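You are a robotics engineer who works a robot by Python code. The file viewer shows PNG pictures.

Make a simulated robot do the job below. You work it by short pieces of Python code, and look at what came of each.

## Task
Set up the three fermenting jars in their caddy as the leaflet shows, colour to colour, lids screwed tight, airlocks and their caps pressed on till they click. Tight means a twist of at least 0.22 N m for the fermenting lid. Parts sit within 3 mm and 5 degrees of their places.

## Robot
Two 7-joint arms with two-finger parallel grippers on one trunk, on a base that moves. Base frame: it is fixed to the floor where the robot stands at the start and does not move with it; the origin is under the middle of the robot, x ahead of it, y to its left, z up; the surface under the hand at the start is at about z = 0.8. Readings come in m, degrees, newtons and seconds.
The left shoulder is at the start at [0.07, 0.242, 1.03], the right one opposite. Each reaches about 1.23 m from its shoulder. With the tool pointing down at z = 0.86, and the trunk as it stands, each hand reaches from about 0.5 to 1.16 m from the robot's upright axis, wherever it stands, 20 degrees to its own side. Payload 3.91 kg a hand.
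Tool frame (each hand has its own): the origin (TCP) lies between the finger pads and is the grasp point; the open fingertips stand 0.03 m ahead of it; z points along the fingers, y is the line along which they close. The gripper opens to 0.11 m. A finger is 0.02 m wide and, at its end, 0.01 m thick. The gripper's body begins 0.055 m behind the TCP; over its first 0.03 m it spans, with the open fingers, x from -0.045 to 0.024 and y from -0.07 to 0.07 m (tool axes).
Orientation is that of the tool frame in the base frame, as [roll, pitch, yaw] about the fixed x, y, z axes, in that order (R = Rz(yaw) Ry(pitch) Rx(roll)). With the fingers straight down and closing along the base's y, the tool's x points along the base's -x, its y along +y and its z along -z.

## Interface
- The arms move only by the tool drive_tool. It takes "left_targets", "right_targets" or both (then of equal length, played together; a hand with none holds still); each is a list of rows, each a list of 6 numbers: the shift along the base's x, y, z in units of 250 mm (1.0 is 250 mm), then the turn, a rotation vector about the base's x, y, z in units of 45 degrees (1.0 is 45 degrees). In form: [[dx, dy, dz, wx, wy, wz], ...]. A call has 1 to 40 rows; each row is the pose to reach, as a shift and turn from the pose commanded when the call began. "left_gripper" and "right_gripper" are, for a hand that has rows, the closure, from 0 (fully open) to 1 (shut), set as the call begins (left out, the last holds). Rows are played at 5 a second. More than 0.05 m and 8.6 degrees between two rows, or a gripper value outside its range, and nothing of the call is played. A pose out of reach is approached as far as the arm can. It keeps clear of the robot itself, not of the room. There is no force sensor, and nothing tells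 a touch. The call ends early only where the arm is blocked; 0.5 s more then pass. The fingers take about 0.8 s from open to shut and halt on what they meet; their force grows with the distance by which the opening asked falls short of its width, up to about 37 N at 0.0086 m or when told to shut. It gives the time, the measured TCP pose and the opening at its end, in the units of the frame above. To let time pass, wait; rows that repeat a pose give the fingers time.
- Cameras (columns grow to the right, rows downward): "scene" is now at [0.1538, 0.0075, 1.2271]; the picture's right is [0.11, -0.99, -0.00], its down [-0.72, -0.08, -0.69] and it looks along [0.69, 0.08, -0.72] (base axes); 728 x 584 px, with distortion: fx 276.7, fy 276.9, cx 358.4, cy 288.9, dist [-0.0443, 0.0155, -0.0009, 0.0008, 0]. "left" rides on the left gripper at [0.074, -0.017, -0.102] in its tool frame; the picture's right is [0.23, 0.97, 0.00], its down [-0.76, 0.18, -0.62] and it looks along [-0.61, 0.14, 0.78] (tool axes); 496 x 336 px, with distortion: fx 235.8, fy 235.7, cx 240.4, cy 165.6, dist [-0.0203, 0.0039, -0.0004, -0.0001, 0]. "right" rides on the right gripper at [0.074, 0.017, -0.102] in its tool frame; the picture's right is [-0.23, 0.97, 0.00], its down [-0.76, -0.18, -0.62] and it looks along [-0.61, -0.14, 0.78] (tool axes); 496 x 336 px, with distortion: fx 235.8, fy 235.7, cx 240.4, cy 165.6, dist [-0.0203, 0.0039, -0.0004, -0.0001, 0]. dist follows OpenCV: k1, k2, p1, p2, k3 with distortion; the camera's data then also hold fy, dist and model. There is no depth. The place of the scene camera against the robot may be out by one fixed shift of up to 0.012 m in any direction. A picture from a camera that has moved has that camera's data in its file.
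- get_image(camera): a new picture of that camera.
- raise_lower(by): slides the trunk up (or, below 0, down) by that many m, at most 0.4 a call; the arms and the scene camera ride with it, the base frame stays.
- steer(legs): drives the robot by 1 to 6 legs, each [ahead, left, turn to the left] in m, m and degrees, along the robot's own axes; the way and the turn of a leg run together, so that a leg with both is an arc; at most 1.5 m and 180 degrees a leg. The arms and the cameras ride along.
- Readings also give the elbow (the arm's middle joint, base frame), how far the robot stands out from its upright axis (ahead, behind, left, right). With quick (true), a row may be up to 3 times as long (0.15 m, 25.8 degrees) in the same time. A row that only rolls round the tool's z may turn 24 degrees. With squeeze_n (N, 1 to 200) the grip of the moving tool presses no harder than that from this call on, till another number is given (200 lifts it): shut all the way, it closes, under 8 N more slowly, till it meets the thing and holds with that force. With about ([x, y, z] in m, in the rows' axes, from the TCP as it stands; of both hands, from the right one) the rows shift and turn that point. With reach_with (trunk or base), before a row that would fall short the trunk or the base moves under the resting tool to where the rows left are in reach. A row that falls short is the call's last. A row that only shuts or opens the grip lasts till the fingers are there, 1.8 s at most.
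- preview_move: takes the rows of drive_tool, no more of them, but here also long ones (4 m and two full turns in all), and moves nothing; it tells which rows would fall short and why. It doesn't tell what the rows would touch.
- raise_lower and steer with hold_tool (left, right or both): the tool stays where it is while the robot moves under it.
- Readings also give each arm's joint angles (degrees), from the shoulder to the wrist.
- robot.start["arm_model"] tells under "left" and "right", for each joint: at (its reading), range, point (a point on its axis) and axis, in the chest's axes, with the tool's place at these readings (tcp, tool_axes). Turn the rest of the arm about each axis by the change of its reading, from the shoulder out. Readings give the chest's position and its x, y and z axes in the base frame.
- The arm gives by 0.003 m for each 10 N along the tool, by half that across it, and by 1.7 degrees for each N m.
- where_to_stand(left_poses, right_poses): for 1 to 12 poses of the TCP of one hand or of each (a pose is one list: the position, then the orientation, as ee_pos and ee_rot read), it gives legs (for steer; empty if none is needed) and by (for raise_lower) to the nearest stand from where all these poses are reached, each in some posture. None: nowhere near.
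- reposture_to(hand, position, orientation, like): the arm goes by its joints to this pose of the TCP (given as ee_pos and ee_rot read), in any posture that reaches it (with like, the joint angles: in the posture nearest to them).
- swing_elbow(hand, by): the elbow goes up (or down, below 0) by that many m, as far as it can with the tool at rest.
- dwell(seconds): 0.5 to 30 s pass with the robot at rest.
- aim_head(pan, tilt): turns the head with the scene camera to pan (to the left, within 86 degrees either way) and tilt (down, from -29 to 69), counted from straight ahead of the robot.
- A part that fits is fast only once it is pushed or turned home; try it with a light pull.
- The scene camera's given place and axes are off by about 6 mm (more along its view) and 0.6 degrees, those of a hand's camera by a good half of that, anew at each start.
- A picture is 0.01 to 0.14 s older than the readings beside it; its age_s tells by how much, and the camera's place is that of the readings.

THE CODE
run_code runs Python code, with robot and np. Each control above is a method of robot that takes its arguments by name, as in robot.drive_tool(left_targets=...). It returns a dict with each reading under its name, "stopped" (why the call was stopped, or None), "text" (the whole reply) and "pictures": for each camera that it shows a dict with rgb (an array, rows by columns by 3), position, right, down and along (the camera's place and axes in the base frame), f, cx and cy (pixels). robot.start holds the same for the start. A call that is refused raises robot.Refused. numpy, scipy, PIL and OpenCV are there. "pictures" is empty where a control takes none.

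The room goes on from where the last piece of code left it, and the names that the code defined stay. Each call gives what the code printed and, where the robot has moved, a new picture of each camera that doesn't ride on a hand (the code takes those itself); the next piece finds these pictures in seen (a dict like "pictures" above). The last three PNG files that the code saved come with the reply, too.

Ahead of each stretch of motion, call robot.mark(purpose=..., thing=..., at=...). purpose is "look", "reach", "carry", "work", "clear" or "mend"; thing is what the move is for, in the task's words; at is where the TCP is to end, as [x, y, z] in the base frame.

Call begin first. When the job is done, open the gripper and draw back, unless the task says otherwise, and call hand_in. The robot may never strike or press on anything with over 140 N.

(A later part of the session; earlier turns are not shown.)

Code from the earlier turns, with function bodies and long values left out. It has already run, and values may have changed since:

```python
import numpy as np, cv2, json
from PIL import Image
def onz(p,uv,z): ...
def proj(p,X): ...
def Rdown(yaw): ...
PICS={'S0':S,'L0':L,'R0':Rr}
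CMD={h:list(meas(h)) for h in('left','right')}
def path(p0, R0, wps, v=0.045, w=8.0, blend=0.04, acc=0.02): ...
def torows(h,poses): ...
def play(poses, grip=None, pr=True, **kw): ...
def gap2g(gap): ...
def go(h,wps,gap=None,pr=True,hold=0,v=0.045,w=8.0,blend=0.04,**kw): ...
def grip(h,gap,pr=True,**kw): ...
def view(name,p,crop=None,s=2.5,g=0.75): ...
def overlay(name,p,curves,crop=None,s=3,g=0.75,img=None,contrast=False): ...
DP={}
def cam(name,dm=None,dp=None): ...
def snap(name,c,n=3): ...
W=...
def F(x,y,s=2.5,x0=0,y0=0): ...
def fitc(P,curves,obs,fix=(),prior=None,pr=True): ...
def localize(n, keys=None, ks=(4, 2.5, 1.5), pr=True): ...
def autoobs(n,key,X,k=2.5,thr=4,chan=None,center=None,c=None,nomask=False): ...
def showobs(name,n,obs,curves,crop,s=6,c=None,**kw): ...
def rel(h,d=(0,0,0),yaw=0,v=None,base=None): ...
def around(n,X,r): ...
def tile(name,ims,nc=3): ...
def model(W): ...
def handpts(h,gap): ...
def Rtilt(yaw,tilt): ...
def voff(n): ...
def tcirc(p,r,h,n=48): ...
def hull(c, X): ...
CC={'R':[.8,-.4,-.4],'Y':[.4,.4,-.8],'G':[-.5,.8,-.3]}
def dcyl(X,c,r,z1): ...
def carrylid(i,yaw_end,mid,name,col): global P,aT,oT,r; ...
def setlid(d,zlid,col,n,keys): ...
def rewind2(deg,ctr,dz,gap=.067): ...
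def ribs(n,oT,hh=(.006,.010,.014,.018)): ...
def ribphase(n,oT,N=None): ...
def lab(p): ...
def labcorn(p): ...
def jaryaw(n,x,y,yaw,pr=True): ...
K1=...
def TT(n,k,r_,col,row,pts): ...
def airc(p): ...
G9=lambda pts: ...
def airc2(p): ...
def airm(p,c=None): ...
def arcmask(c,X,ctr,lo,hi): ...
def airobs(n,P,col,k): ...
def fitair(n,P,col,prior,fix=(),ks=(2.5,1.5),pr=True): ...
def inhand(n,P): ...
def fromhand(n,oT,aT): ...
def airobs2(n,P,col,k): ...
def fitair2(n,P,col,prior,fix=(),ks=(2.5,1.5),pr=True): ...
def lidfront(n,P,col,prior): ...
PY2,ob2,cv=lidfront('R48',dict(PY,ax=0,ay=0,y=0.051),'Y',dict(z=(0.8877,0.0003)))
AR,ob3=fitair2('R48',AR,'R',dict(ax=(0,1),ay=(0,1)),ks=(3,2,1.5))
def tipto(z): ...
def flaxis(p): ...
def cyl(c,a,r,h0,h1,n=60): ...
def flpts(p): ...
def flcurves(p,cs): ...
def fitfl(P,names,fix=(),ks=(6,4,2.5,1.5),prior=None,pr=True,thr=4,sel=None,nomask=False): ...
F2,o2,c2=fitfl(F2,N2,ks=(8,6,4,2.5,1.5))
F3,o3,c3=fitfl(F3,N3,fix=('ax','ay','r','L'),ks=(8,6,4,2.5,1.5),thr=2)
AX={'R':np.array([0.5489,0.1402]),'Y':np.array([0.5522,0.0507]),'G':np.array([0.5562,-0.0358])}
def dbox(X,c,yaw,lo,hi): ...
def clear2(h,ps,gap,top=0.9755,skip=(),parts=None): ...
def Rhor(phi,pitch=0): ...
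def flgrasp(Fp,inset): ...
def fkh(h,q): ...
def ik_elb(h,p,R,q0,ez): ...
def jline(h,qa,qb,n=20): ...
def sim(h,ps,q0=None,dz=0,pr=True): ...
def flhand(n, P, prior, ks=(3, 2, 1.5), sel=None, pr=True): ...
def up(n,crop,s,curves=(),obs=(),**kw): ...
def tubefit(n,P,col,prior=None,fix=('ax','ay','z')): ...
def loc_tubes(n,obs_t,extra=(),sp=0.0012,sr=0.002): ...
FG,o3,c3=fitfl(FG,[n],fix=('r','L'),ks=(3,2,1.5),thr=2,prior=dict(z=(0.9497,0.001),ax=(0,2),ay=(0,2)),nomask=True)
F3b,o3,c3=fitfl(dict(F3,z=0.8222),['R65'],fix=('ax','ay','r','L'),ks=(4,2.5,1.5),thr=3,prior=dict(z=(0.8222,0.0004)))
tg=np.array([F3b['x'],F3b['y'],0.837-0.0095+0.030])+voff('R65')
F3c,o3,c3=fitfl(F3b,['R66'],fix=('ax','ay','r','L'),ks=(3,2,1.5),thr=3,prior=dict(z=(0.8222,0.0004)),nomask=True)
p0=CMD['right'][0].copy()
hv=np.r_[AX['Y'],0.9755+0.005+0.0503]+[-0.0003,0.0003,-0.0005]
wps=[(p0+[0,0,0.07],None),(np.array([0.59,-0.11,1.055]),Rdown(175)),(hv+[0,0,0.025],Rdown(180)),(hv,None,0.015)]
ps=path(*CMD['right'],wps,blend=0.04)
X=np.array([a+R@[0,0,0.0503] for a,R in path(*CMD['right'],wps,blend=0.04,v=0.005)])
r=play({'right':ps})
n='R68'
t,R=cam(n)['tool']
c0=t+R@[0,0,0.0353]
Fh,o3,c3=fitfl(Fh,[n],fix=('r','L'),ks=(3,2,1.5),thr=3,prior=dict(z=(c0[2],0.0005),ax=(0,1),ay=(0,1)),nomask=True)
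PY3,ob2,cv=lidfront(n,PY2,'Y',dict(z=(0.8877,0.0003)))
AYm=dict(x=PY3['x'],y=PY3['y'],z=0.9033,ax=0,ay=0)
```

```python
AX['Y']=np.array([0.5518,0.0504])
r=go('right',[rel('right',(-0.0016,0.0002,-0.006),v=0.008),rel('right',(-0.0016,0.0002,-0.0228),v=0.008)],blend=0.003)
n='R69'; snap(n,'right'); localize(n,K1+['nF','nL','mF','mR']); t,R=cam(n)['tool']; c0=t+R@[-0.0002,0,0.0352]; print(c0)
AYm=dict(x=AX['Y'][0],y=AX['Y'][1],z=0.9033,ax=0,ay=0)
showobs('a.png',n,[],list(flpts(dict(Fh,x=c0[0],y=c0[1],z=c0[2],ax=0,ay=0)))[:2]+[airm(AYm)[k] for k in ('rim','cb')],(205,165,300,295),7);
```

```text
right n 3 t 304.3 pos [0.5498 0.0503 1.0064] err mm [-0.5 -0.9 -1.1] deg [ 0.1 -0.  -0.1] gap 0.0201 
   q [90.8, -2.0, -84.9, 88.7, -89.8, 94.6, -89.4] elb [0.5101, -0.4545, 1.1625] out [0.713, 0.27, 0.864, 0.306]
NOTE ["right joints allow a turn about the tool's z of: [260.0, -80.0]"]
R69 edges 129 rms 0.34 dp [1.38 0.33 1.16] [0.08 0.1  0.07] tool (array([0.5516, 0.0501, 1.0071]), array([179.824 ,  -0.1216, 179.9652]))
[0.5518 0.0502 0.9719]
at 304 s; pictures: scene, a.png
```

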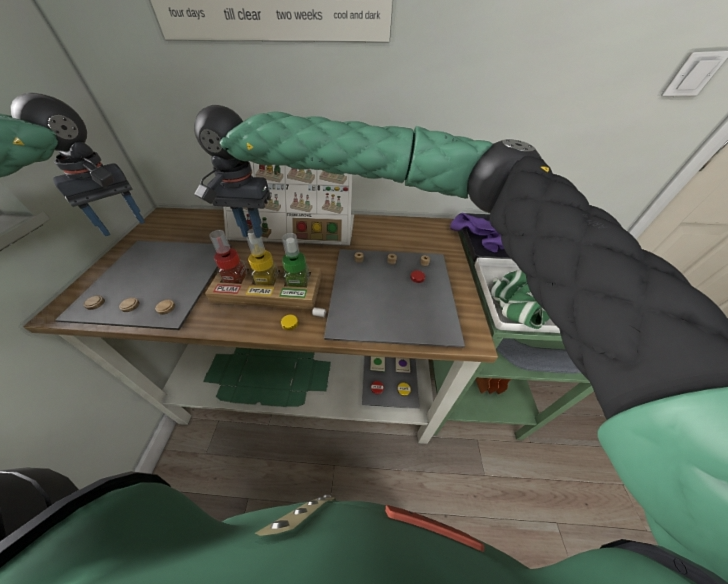

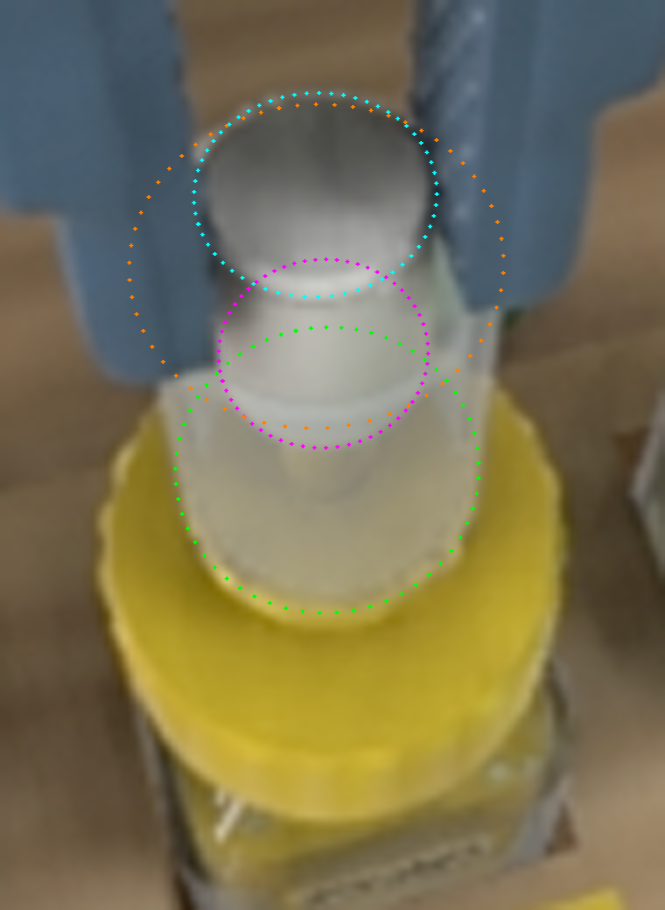

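```python
r=grip('right',0.028,pr=False)
n='R70'; snap(n,'right'); localize(n,K1+['nF','nL','mF','mR'])
FY=dict(x=AX['Y'][0],y=AX['Y'][1],z=0.9502,ax=0,ay=0,r=0.0105,L=0.0297)
FY,o3,c3=fitfl(FY,[n],fix=('r','L'),ks=(3,2,1.5),thr=2,prior=dict(z=(0.9502,0.0005),ax=(0,2),ay=(0,2)),nomask=True)
showobs('a.png',n,o3,[c3[n]]+[airm(AYm)[k] for k in ('rim','cb')],(205,165,300,295),7)
CP={'G':np.array([0.645,0.007,0.806]),'Y':np.array([0.437,-0.038,0.806]),'R':np.array([0.632,-0.362,0.813])}
ims=[]
for k,X in CP.items():
    v=[]
    for n in PICS:
        if PICS[n]['cam']=='scene': continue
        c=cam(n); d=X-c['position']
        if d@c['along']<=0.03: continue
        u=proj(c,X); dist=np.linalg.norm(d)
        if 15<u[0]<480 and 15<u[1]<205 and dist<0.42 and n in DP:
            px=c['rgb'][int(u[1])-3:int(u[1])+4,int(u[0])-3:int(u[0])+4].reshape(-1,3).mean(0)
            if px@np.array(CC[k])>35: v.append((round(float(dist),3),n))
    v.sort(); print(k,v)
    row=[]
    for dd,n in v[:8]:
        im=overlay(None,cam(n),[],around(n,X,36),3); cv2.putText(im,n,(4,20),0,0.7,(255,0,255),2); row.append(im)
    ims+=row+[np.zeros((10,10,3),np.uint8)]*(8-len(row))
tile('b.png',ims,8)
```

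```text
NOTE ["right joints allow a turn about the tool's z of: [260.0, -80.0]"]
R70 edges 132 rms 0.32 dp [ 0.34  0.17 -0.12] [0.07 0.12 0.09] tool (array([0.5512, 0.0501, 1.0069]), array([179.868 ,  -0.2364, 179.9619]))
x=0.5515(0.0002) y=0.0500(0.0001) z=0.9501(0.0003) ax=-0.6546(0.4984) ay=0.7695(0.8041) rms 0.53
G [(0.23, 'L8'), (0.238, 'L15'), (0.254, 'R34'), (0.255, 'R14'), (0.255, 'R15'), (0.255, 'R8'), (0.257, 'L26'), (0.258, 'R32'), (0.259, 'R12'), (0.262, 'R10'), (0.263, 'L30'), (0.264, 'L41'), (0.272, 'L22'), (0.272, 'L40'), (0.273, 'L25'), (0.274, 'L21'), (0.276, 'R11'), (0.276, 'R31'), (0.277, 'L37'), (0.287, 'L20'), (0.296, 'R6'), (0.358, 'L2')]
Y [(0.226, 'L16'), (0.243, 'R8'), (0.252, 'L15'), (0.257, 'L31'), (0.261, 'R10'), (0.261, 'R14'), (0.261, 'R15'), (0.269, 'L30'), (0.29, 'L26'), (0.297, 'R55'), (0.298, 'R56'), (0.302, 'L25'), (0.316, 'R54'), (0.366, 'R37')]
R [(0.19, 'R66'), (0.229, 'R65'), (0.298, 'R16')]
at 305 s; pictures: scene, a.png, b.png
```

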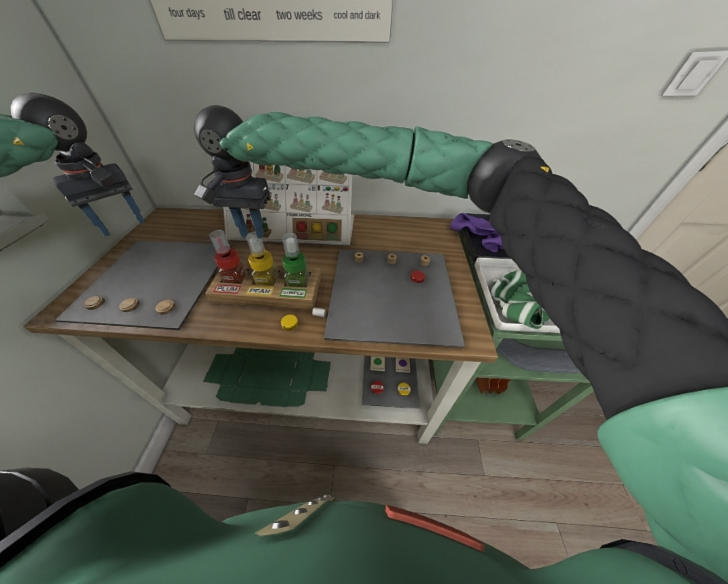

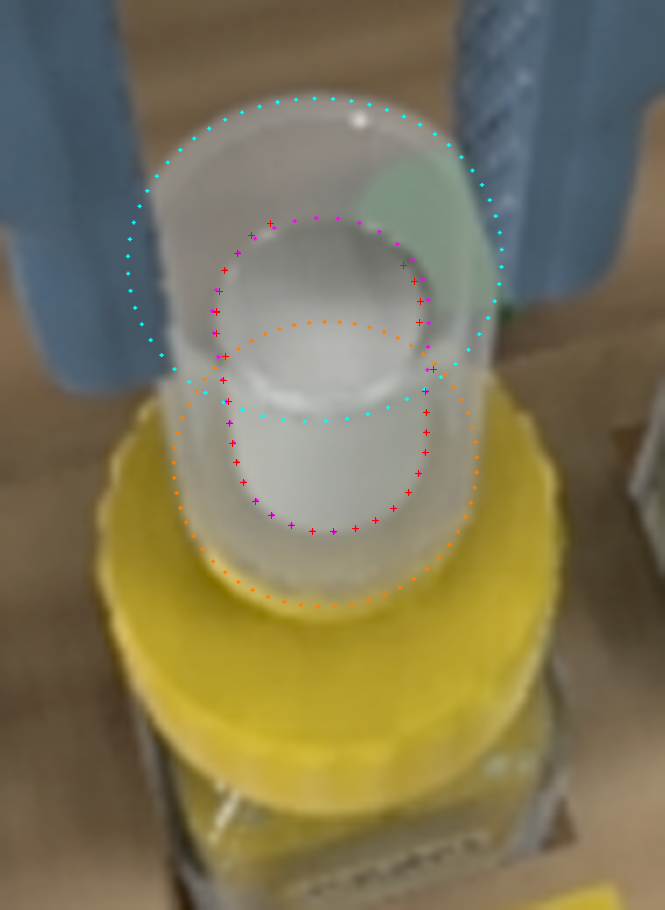

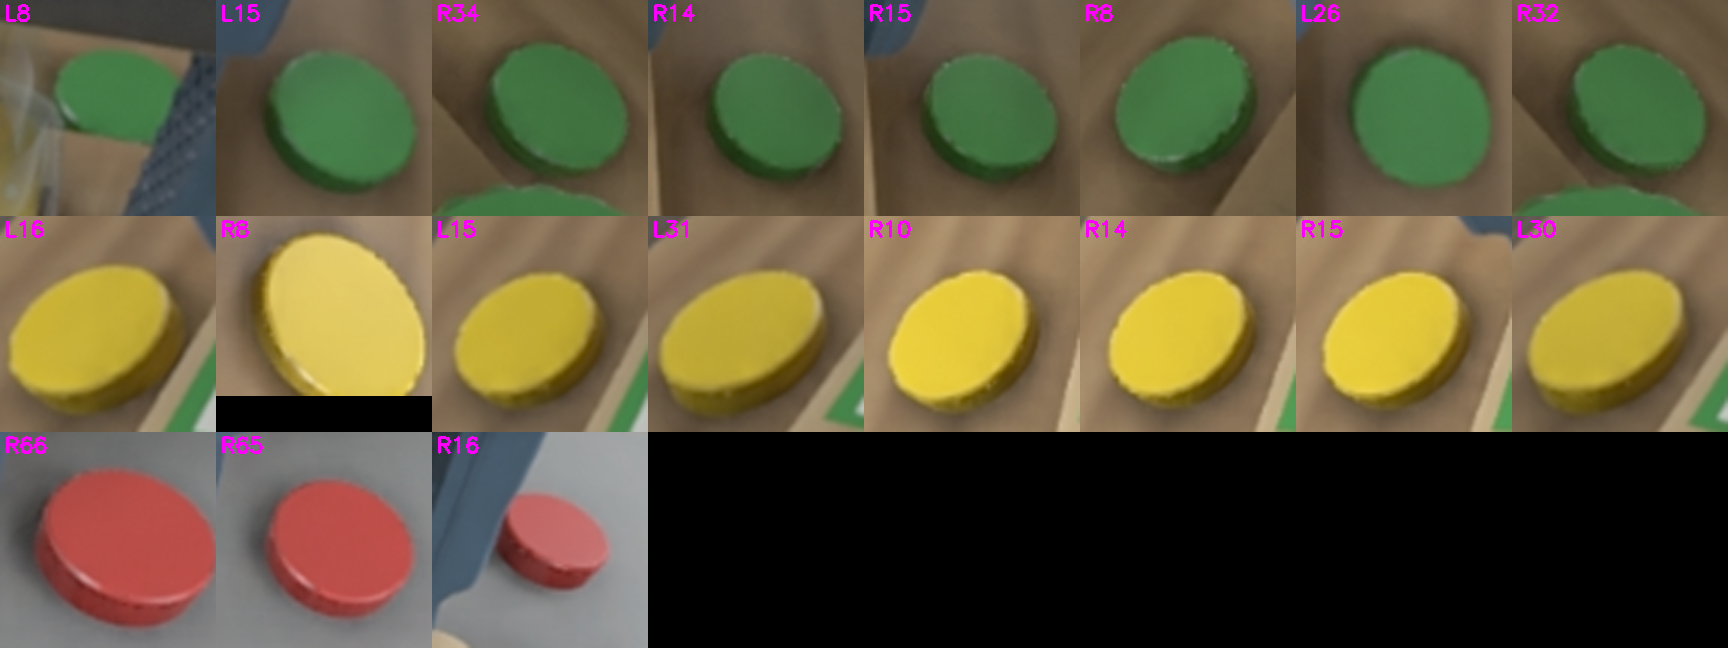

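```python
def cappts(p): return np.vstack([tcirc(p,p['r'],0,72),tcirc(p,p['r'],p['h']-p['b'],72),tcirc(p,p['r']-p['b'],p['h'],72)])
def capcurves(p,cs):
    X=cappts(p); return {n:hull(c,X) for n,c in cs.items()}
def fitcap(P,names,col,fix=(),ks=(6,4,2.5,1.5),prior=None,pr=True,thr=2.5,nomask=False,sel=None):
    cs={n:cam(n) for n in names}; cv=lambda p:capcurves(p,cs)
    for k in ks:
        Cv=cv(P); ob=[autoobs(n,n,Cv[n],k,thr,CC[col],nomask=nomask) for n in names]
        if sel: ob=[(n,kk,pts[sel(n,pts)]) for n,kk,pts in ob]
        ob=[o for o in ob if len(o[2])]; P=fitc(P,cv,ob,fix=fix,pr=pr and k==ks[-1],prior=prior)
    return P,ob,cv(P)
NC={'G':['L15','R34','R14','R8','L26','R12'],'Y':['L16','L15','L31','R10','R54','R55'],'R':['R66','R65','R16','R68','R69','R60']}
CAP={}; ims=[]
for k in 'RGY':
    P=dict(x=CP[k][0],y=CP[k][1],z=0.8073 if k=='R' else 0.8003,ax=0,ay=0,r=0.0205,h=0.011,b=0.001)
    CAP[k],ob,cv=fitcap(P,NC[k][:5] if k=='R' else NC[k],k,fix=('ax','ay','b'),ks=(8,6,4,2.5,1.5))
    ims+=[showobs(None,n,ob,[cv[n]] if n in cv else [],around(n,np.array([CAP[k]['x'],CAP[k]['y'],CAP[k]['z']+.005]),36),4) for n in NC[k]]
tile('a.png',ims,6)
```

```text
x=0.6300(0.0000) y=-0.3636(0.0001) z=0.8079(0.0001) r=0.0199(0.0000) h=0.0121(0.0001) rms 0.28
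x=0.6485(0.0001) y=0.0057(0.0001) z=0.8101(0.0002) r=0.0200(0.0000) h=0.0010(0.0003) rms 0.49
x=0.4356(0.0001) y=-0.0416(0.0001) z=0.8106(0.0002) r=0.0198(0.0000) h=0.0010(0.0002) rms 0.44
at 305 s; pictures: a.png
```

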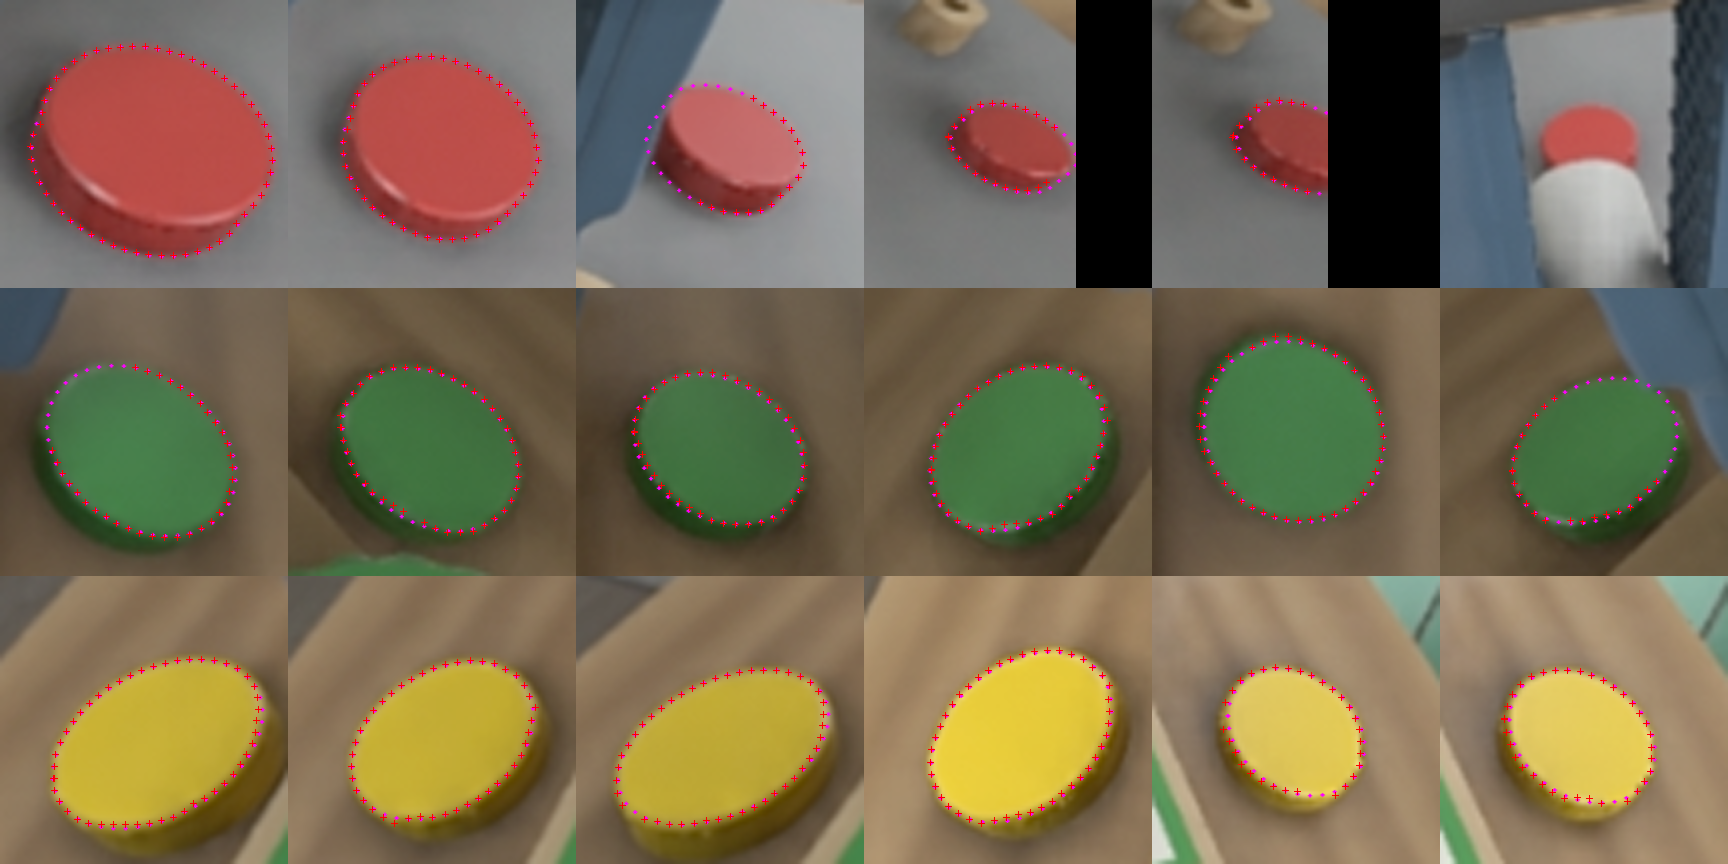

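```python
for k in 'GY': CAP[k].update(z=0.8003,h=0.0118,r=0.02)
CAP['R'].update(z=0.8075,h=0.012,r=0.02)
g2=flgrasp(dict(F2),0.0085); hvL=g2[0]+[0,-0.001,0.047]
wl=[(np.array([0.485,0.16,1.055]),Rdown(335)),(np.r_[hvL[0]-0.003,hvL[1]-0.003,1.03],g2[1]),(hvL,None,0.03)]
psL=path(*CMD['left'],wl,blend=0.04)
p0=CMD['right'][0].copy(); hvR=np.array([CAP['R']['x'],CAP['R']['y'],0.885])
wr=[(p0+[0,0,0.03],None),(np.array([0.60,-0.17,1.03]),Rdown(180)),(hvR+[0,0,0.04],Rdown(180)),(hvR,None,0.03)]
psR=path(*CMD['right'],wr,blend=0.03)
print(len(psL),len(psR)); sim('left',psL); sim('right',psR); clear2('left',path(*CMD['left'],wl,blend=0.04,v=0.01,w=3),0.046); clear2('right',path(*CMD['right'],wr,blend=0.03,v=0.01)[2:],0.056)
N=max(len(psL),len(psR)); PL=psL+[psL[-1]]*(N-len(psL)); PRr=psR+[psR[-1]]*(N-len(psR))
print('hand gap',min(np.linalg.norm(a[0][:2]-b[0][:2]) for a,b in zip(PL,PRr)))
print(robot.preview_move(left_targets=torows('left',PL),right_targets=torows('right',PRr))['text'])
clear2('left',[(g2[0]+[0,0,z],g2[1]) for z in np.arange(0,0.1,0.005)],0.021); clear2('left',[(g2[0]+[0,0,z],g2[1]) for z in np.arange(0,0.1,0.005)],0.032)
```

```text
33 14
  n 33 q end [  98.   49. -109.  130.  -94.   77.  165.] qmin [  98.   49. -109.  109.  -94.   77. -103.] qmax [109.  85. -98. 131. -79.  97. 165.] 
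  maxdq [ 2.  2.  2.  2.  3.  2. 10.] elb end [0.35  0.373 1.188] min z 1.16 max y 0.523 err 0.0002
  n 14 q end [  82.   39.  -87.  109.  -97.   89. -111.] qmin [  82.   -2.  -87.   89.  -97.   89. -111.] qmax [ 92.  39. -82. 109. -88.  97. -89.] 
  maxdq [2. 4. 1. 3. 2. 2. 3.] elb end [ 0.407 -0.813  1.094] min z 1.094 max y -0.443 err 0.0001
   body [('lidG', 29.8), ('airG', 30.8), ('jarG', 53.4)]
   cam [('airG', 50.2), ('airY', 70.3), ('lidG', 73.8)]
   wrist [('airG', 53.3), ('lidG', 86.2), ('jarG', 104.4)]
   fing [('caddy', 12.3), ('jarG', 37.2), ('airG', 45.6)]
   body [('airG', 111.0), ('airY', 113.9), ('airR', 114.5)]
   cam [('airG', 145.5), ('airY', 152.6), ('airR', 164.3)]
   wrist [('airG', 151.0), ('airY', 151.7), ('airR', 165.6)]
   fing [('airG', 27.5), ('airY', 30.2), ('airR', 48.2)]
hand gap 0.30304980118637315
every row is in reach
   body [('jarG', 16.9), ('lidG', 18.5), ('airG', 29.8)]
   cam [('lidG', 44.5), ('airG', 48.9), ('jarG', 59.8)]
   wrist [('airG', 42.0), ('lidG', 50.9), ('jarG', 65.3)]
   fing [('caddy', 2.7), ('table', 3.2), ('jarG', 42.1)]
   body [('jarG', 16.9), ('lidG', 18.5), ('airG', 29.8)]
   cam [('lidG', 44.5), ('airG', 48.9), ('jarG', 59.8)]
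   wrist [('airG', 42.0), ('lidG', 50.9), ('jarG', 65.3)]
   fing [('table', 3.2), ('caddy', 3.2), ('jarG', 39.2)]
at 305 s; pictures: scene
```

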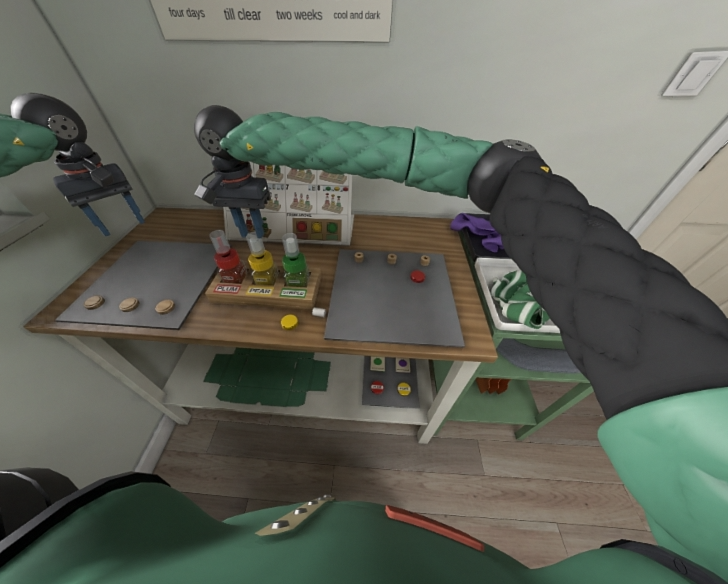

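```python
robot.mark(purpose='reach',thing='float',at=list(g2[0]))
r=play({'left':PL,'right':PRr},{'left':gap2g(0.036),'right':gap2g(0.056)})
snap('L47','left'); snap('R71','right')
view('a.png',PICS['L47'],s=2.5); view('b.png',PICS['R71'],s=2)
```

```text
left n 33 t 312.5 pos [ 0.4737 -0.1044  0.8794] err mm [ 0.7 -0.8 -1.1] deg [-0.49  0.15  0.02] gap 0.0358 
   q [97.7, 50.2, -108.9, 130.4, -95.0, 76.5, 164.1] elb [0.3433, 0.3686, 1.1926] out [0.785, 0.27, 0.725, 0.629]
right n 33 t 312.5 pos [ 0.6311 -0.3623  0.8853] err mm [1.1 1.3 0.3] deg [ 0.   0.1 -0.1] gap 0.0562 
   q [81.5, 38.6, -87.2, 108.2, -97.5, 89.5, -110.6] elb [0.4079, -0.8198, 1.0894] out [0.785, 0.27, 0.725, 0.629]
NOTE ["left joints allow a turn about the tool's z of: [330.0, -10.0]", "right joints allow a turn about the tool's z of: [290.0, -60.0]"]
at 313 s; pictures: scene, a.png, b.png
```

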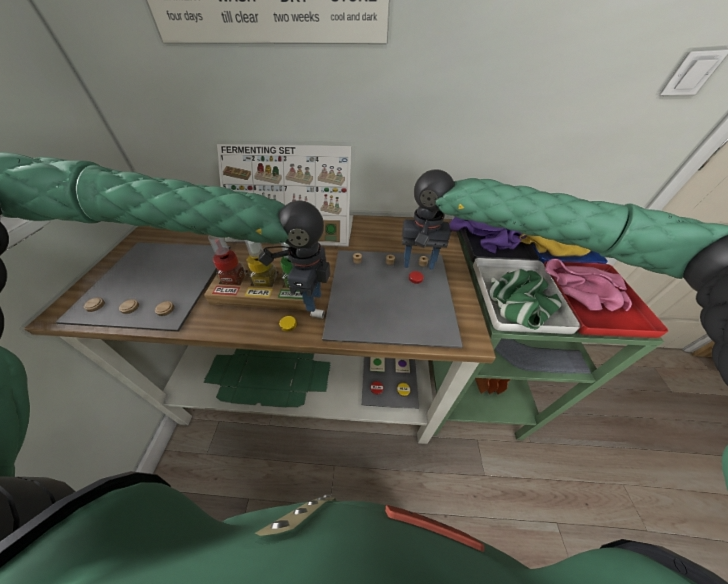

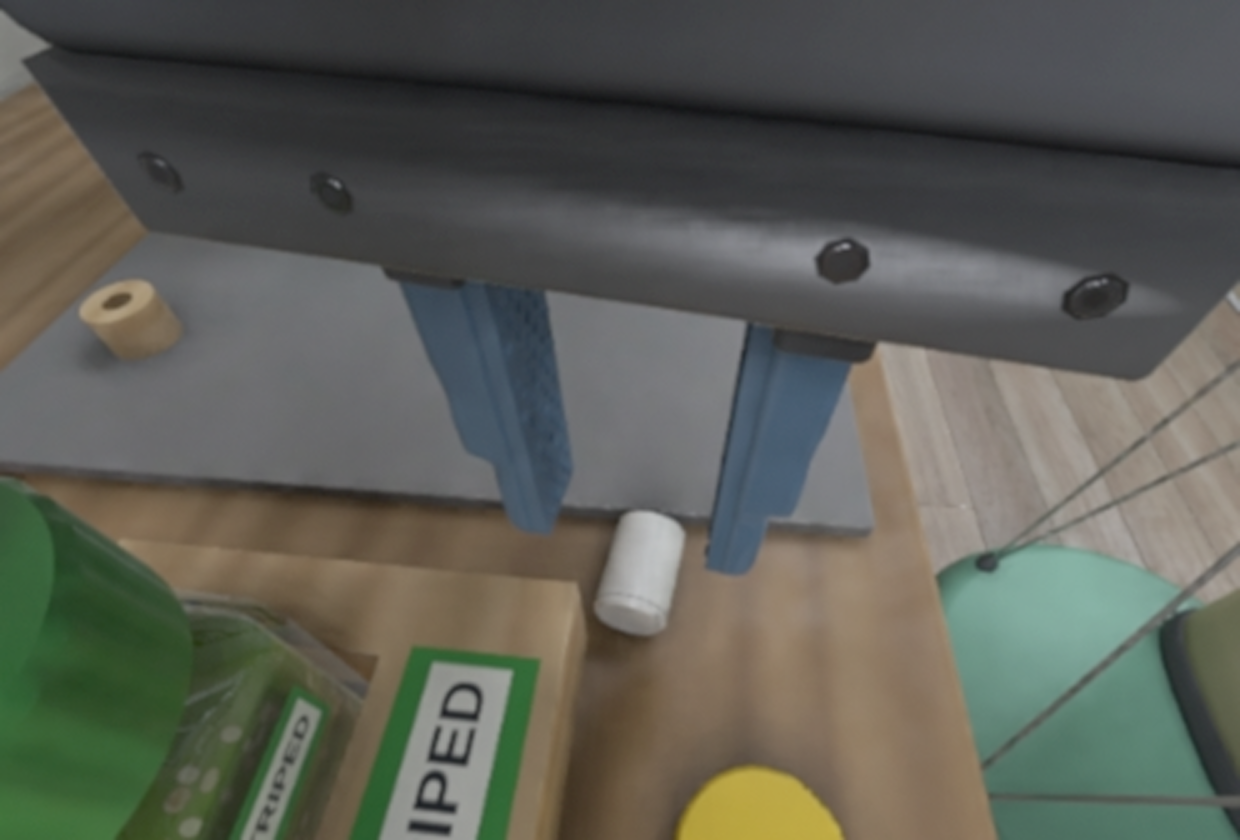

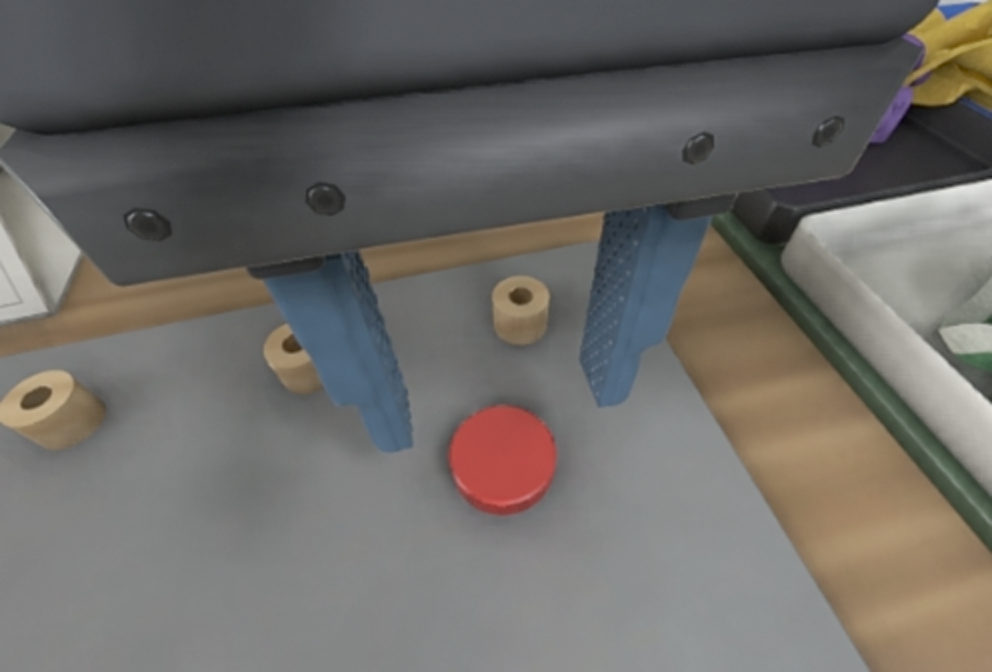

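```python
n='L47'; localize(n,['cR','cN','nL','nN','l2F','l2R','l2N','p2R','p2N'])
F2b,o1,c1=fitfl(dict(F2,el=0),[n],fix=('r','L','el','z'),ks=(3,2,1.5))
print(voff(n)); M=model(W)
print('caddy corner',onz(cam(n),[F(576,583),F(400,565)],0.8394))
gg=flgrasp(F2b,0.0085); print(gg[0],CMD['left'][0])
fp=handpts('left',0.021)['fing']@gg[1].T+gg[0]
showobs('a.png',n,o1,[c1[n],M['cR'],M['cN'],M['nL']],around(n,np.array([F2['x'],F2['y'],F2['z']]),70),6);
```

```text
L47 edges 45 rms 0.36 dp [ 0.69 -1.01  0.69] [-0.01  0.02  0.08] tool (array([ 0.4739, -0.1048,  0.8803]), array([-179.846 ,    0.4147,   84.0484]))
x=0.4727(0.0000) y=-0.1092(0.0001) az=83.5465(0.2864) rms 0.20
[-0.0009  0.0012  0.0002]
caddy corner [[ 0.4864 -0.0908  0.8394]
 [ 0.531  -0.0896  0.8394]]
[ 0.4734 -0.1029  0.8335] [ 0.473  -0.1036  0.8805]
at 313 s; pictures: a.png
```

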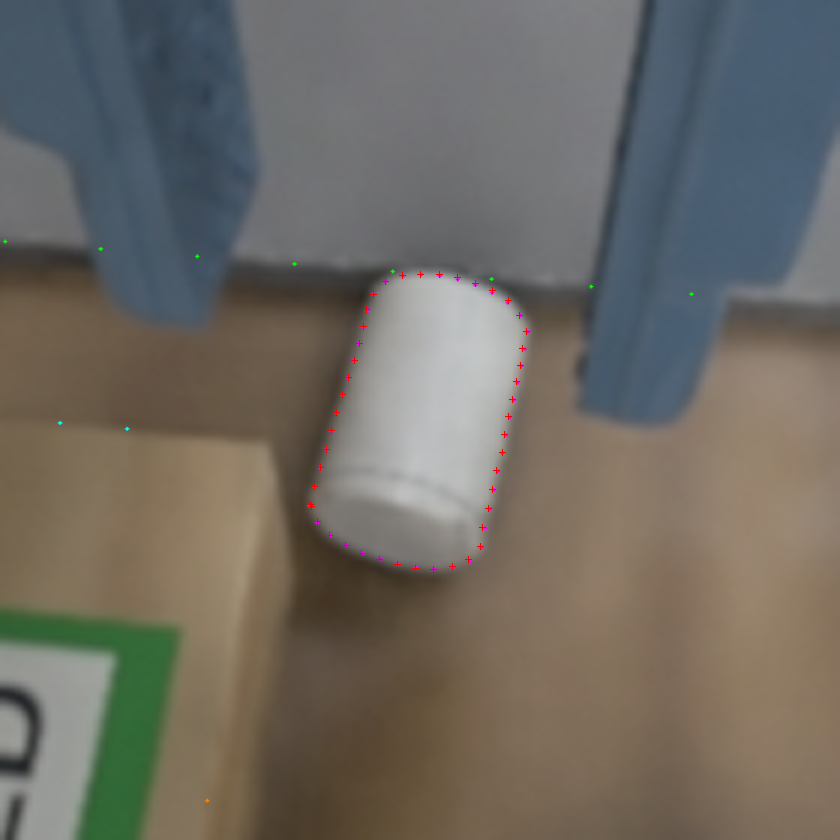

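```python
tg=gg[0]+[-0.0007,0.0005,0.0002]
r=go('left',[(tg,Rdown(83.6),0.018)],gap=0.032)
n='L48'; snap(n,'left'); localize(n,['cR','cN','nL','nN','l2F','l2R','l2N','p2R','p2N'])
t,R=cam(n)['tool']; print(R.T@(np.array([F2b['x'],F2b['y'],F2b['z']])-t))
view('a.png',PICS[n],s=2.2)
```

```text
left n 4 t 314.4 pos [ 0.4719 -0.1019  0.8342] err mm [-0.8  0.5  0.5] deg [ 0.04  0.4  -0.1 ] gap 0.0318 
   q [93.8, 49.5, -110.5, 129.1, -99.5, 74.8, 164.0] elb [0.3467, 0.364, 1.1673] out [0.785, 0.27, 0.722, 0.629]
NOTE ["left joints allow a turn about the tool's z of: [330.0, -10.0]"]
L48 edges 27 rms 0.39 dp [-0.11 -0.97  0.09] [-0.02  0.02  0.04] tool (array([ 0.4714, -0.1035,  0.8338]), array([-179.5387,   -0.0267,   83.5419]))
[-0.0055  0.0021  0.0237]
at 314 s; pictures: scene, a.png
```

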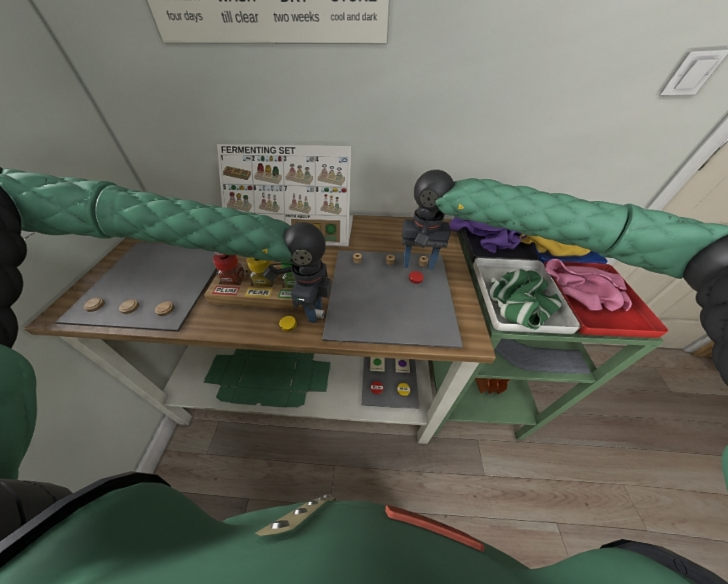

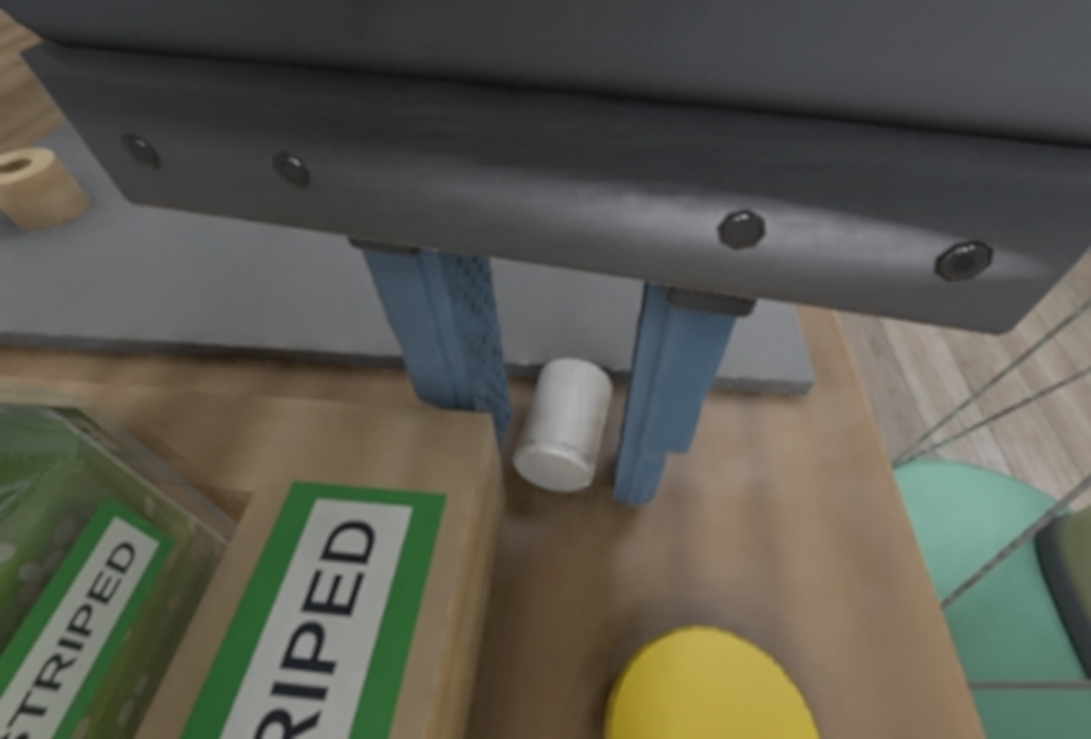

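```python
r=play({'left':[rel('left',(0.0014,0.0006,-0.0002))]},{'left':1.0},squeeze_n=7)
assert 0.018<r['left_finger_gap']<0.023
snap('L49','left')
H2=dict(x=-0.0063,y=0,z=0.0232,az=0,el=0,r=0.0105,L=0.0297)
H2,ob,cv=flhand('L49',H2,dict(az=(0,0.5),el=(0,0.5),z=(0.0232,0.0006),y=(0,0.0004)))
showobs('a.png','L49',ob,[cv['s']],(210,140,300,240),8)
phi=-105; Rp=Rhor(phi); hv=np.r_[AX['R'],0.9755+0.006+0.01485-H2['x']]-Rp[:,2]*H2['z']
p0=CMD['left'][0].copy()
wl=[(p0+[-0.001,-0.003,0.05],None,0.025),(p0+[-0.005,-0.005,0.16],None),(np.array([0.47,0.05,1.05]),Rtilt(-10,0)),(np.array([0.51,0.15,1.055]),Rtilt(phi+20,45)),(hv+[0,0,0.035]-Rp[:,2]*0.01,Rp),(hv,Rp,0.015)]
psL=path(*CMD['left'],wl,blend=0.04); q,E=sim('left',psL); clear2('left',path(*CMD['left'],wl,blend=0.04,v=0.01,w=3)[3:],0.021)
print(robot.preview_move(left_targets=torows('left',psL[:40]))['text'])
```

```text
left n 1 t 315.5 pos [ 0.4739 -0.102   0.8332] err mm [-0.2 -0.2 -0.3] deg [-0.1   0.01 -0.3 ] gap 0.0203 
   q [93.8, 49.7, -110.5, 129.1, -99.8, 74.7, 164.0] elb [0.3456, 0.3653, 1.1657] out [0.785, 0.27, 0.722, 0.629]
NOTE ["left joints allow a turn about the tool's z of: [330.0, -10.0]"]
x=-0.0082(0.0001) y=-0.0004(0.0001) z=0.0231(0.0002) az=0.0125(0.1650) el=0.0128(0.1842) rms 0.37
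  n 37 q end [  84.   77.  -98.   98.   -2.   83. -104.] qmin [  84.   50. -110.   98.  -98.   67. -104.] qmax [108.  86. -94. 132.  -2.  92. 164.] 
  maxdq [ 3.  3.  2.  3.  9.  4. 11.] elb end [0.131 0.497 1.13 ] min z 1.13 max y 0.516 err 0.0002
   body [('airG', 32.7), ('lidG', 44.4), ('airR', 61.1)]
   cam [('airG', 54.6), ('airY', 75.1), ('lidG', 86.3)]
   wrist [('airG', 62.2), ('lidG', 99.9), ('airR', 101.0)]
   fing [('airR', 19.1), ('caddy', 27.9), ('jarG', 44.3)]
every row is in reach
at 316 s; pictures: scene, a.png
```

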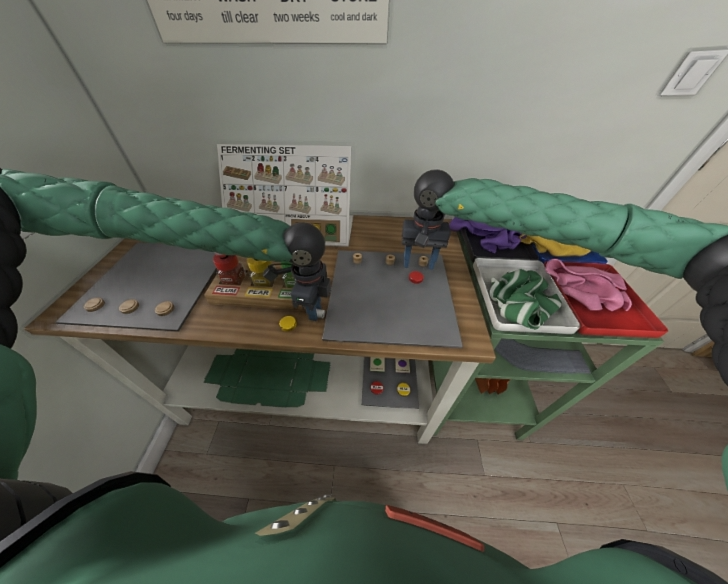

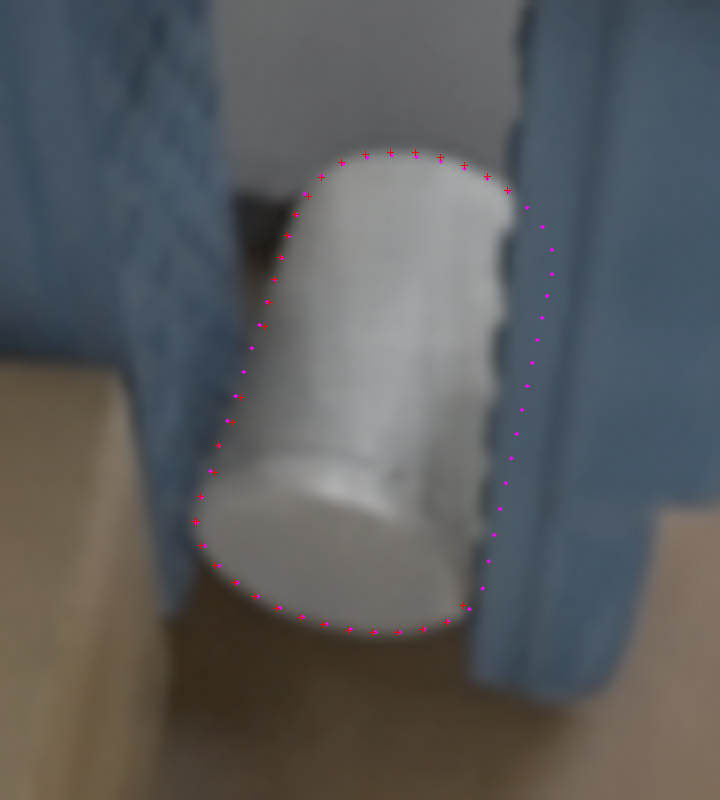

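```python
robot.mark(purpose='carry',thing='float',at=list(hv-[0,0,0.017]))
r=play({'left':psL})
n='L50'; snap(n,'left')
Image.fromarray(up(n,None or (0,0,496,336),2.5)).save('a.png')
```

```text
left n 37 t 323.3 pos [0.5545 0.1625 1.0032] err mm [-0.4  0.  -1.4] deg [ 0.1  -0.28  0.1 ] gap 0.0203 
   q [82.9, 76.6, -96.6, 98.1, -2.4, 82.8, -103.9] elb [0.1319, 0.4971, 1.1298] out [0.785, 0.27, 0.841, 0.628]
NOTE ["left joints allow a turn about the tool's z of: [70.0, -290.0]"]
at 323 s; pictures: scene, a.png
```

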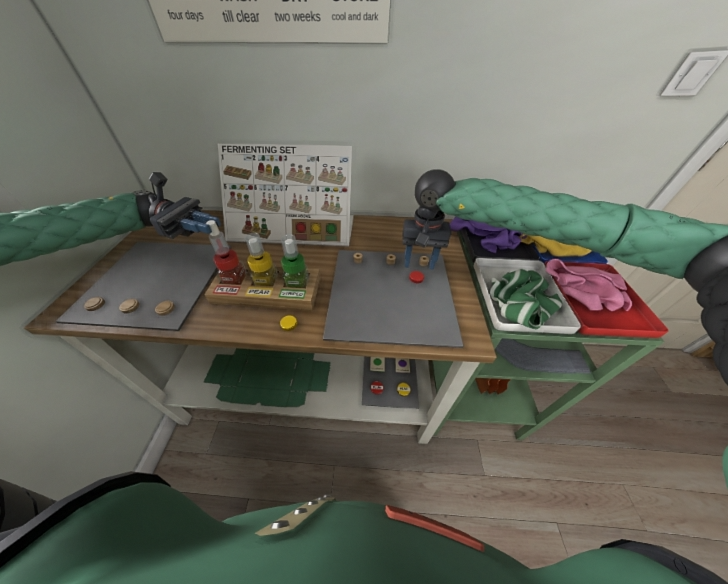

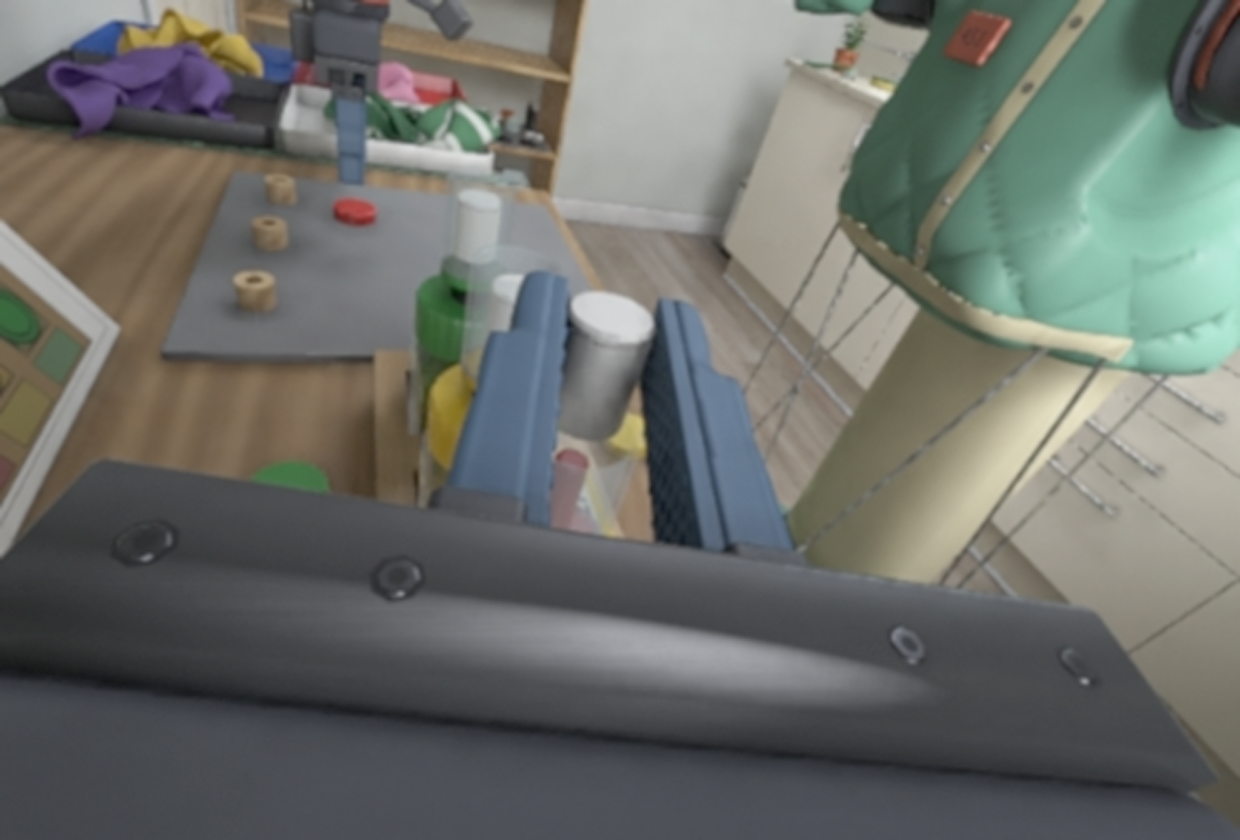

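```python
n='L50'; DP[n]=np.zeros(6)
H2b,obh,cvh=flhand(n,H2,dict(az=(0,0.5),el=(0,0.5),z=(H2['z'],0.0004),y=(H2['y'],0.0004)))
for it in range(2):
    TR,ob,cv=tubefit(n,dict(x=AX['R'][0],y=AX['R'][1],z=0.9033,ax=0,ay=0),'R')
    _,og,cg=fitfl(dict(FG,ax=0,ay=0),[n],fix=('r','L','ax','ay','z'),ks=(3,2,1.5),thr=2,nomask=True)
    _,orr,cr=fitcap(CAP['R'],[n],'R',fix=('r','h','b','ax','ay','z'),ks=(3,2,1.5),nomask=True)
    loc_tubes(n,{'R':ob[0][2]},extra=[(np.vstack(flpts(dict(FG,ax=0,ay=0))),og[0][2]),(cappts(CAP['R']),orr[0][2])])
t,R=cam(n)['tool']; fl=[X@R.T+t for X in flpts(H2b)]; print('tool',t,'voff',voff(n),'float bottom',fl[0][:-1].mean(0),'top',fl[2][:-1].mean(0))
TR,ob,cv=tubefit(n,dict(x=AX['R'][0],y=AX['R'][1],z=0.9033,ax=0,ay=0),'R'); M=model(W)
Image.fromarray(up(n,(200,100,440,290),6,[cv['t'],airm(TR)['rim']]+fl[:2]+[M[k] for k in ('cF','cR','nL','nF')],ob+og+orr)).save('a.png')
```

```text
x=-0.0080(0.0001) y=-0.0002(0.0001) z=0.0230(0.0001) az=-0.0556(0.1847) el=-0.0099(0.1858) rms 0.37
x=0.5472(0.0002) y=0.1386(0.0003) rms 0.60
x=0.5546(0.0001) y=-0.0411(0.0003) rms 0.22
x=0.6304(0.0005) y=-0.3649(0.0009) rms 0.53
L50 [ 0.59 -0.46 -2.27] [-0.09 -0.02 -0.05] rms 0.85
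x=0.5489(0.0002) y=0.1404(0.0003) rms 0.63
x=0.5558(0.0001) y=-0.0370(0.0003) rms 0.21
x=0.6304(0.0005) y=-0.3620(0.0009) rms 0.57
L50 [ 0.55 -0.4  -2.26] [-0.09 -0.03 -0.03] rms 0.86
tool [0.555  0.1618 1.0014] voff [-0.0001  0.0007  0.0031] float bottom [0.5493 0.1395 0.9786] top [0.5492 0.1395 1.0083]
x=0.5488(0.0002) y=0.1404(0.0003) rms 0.62
at 323 s; pictures: a.png
```

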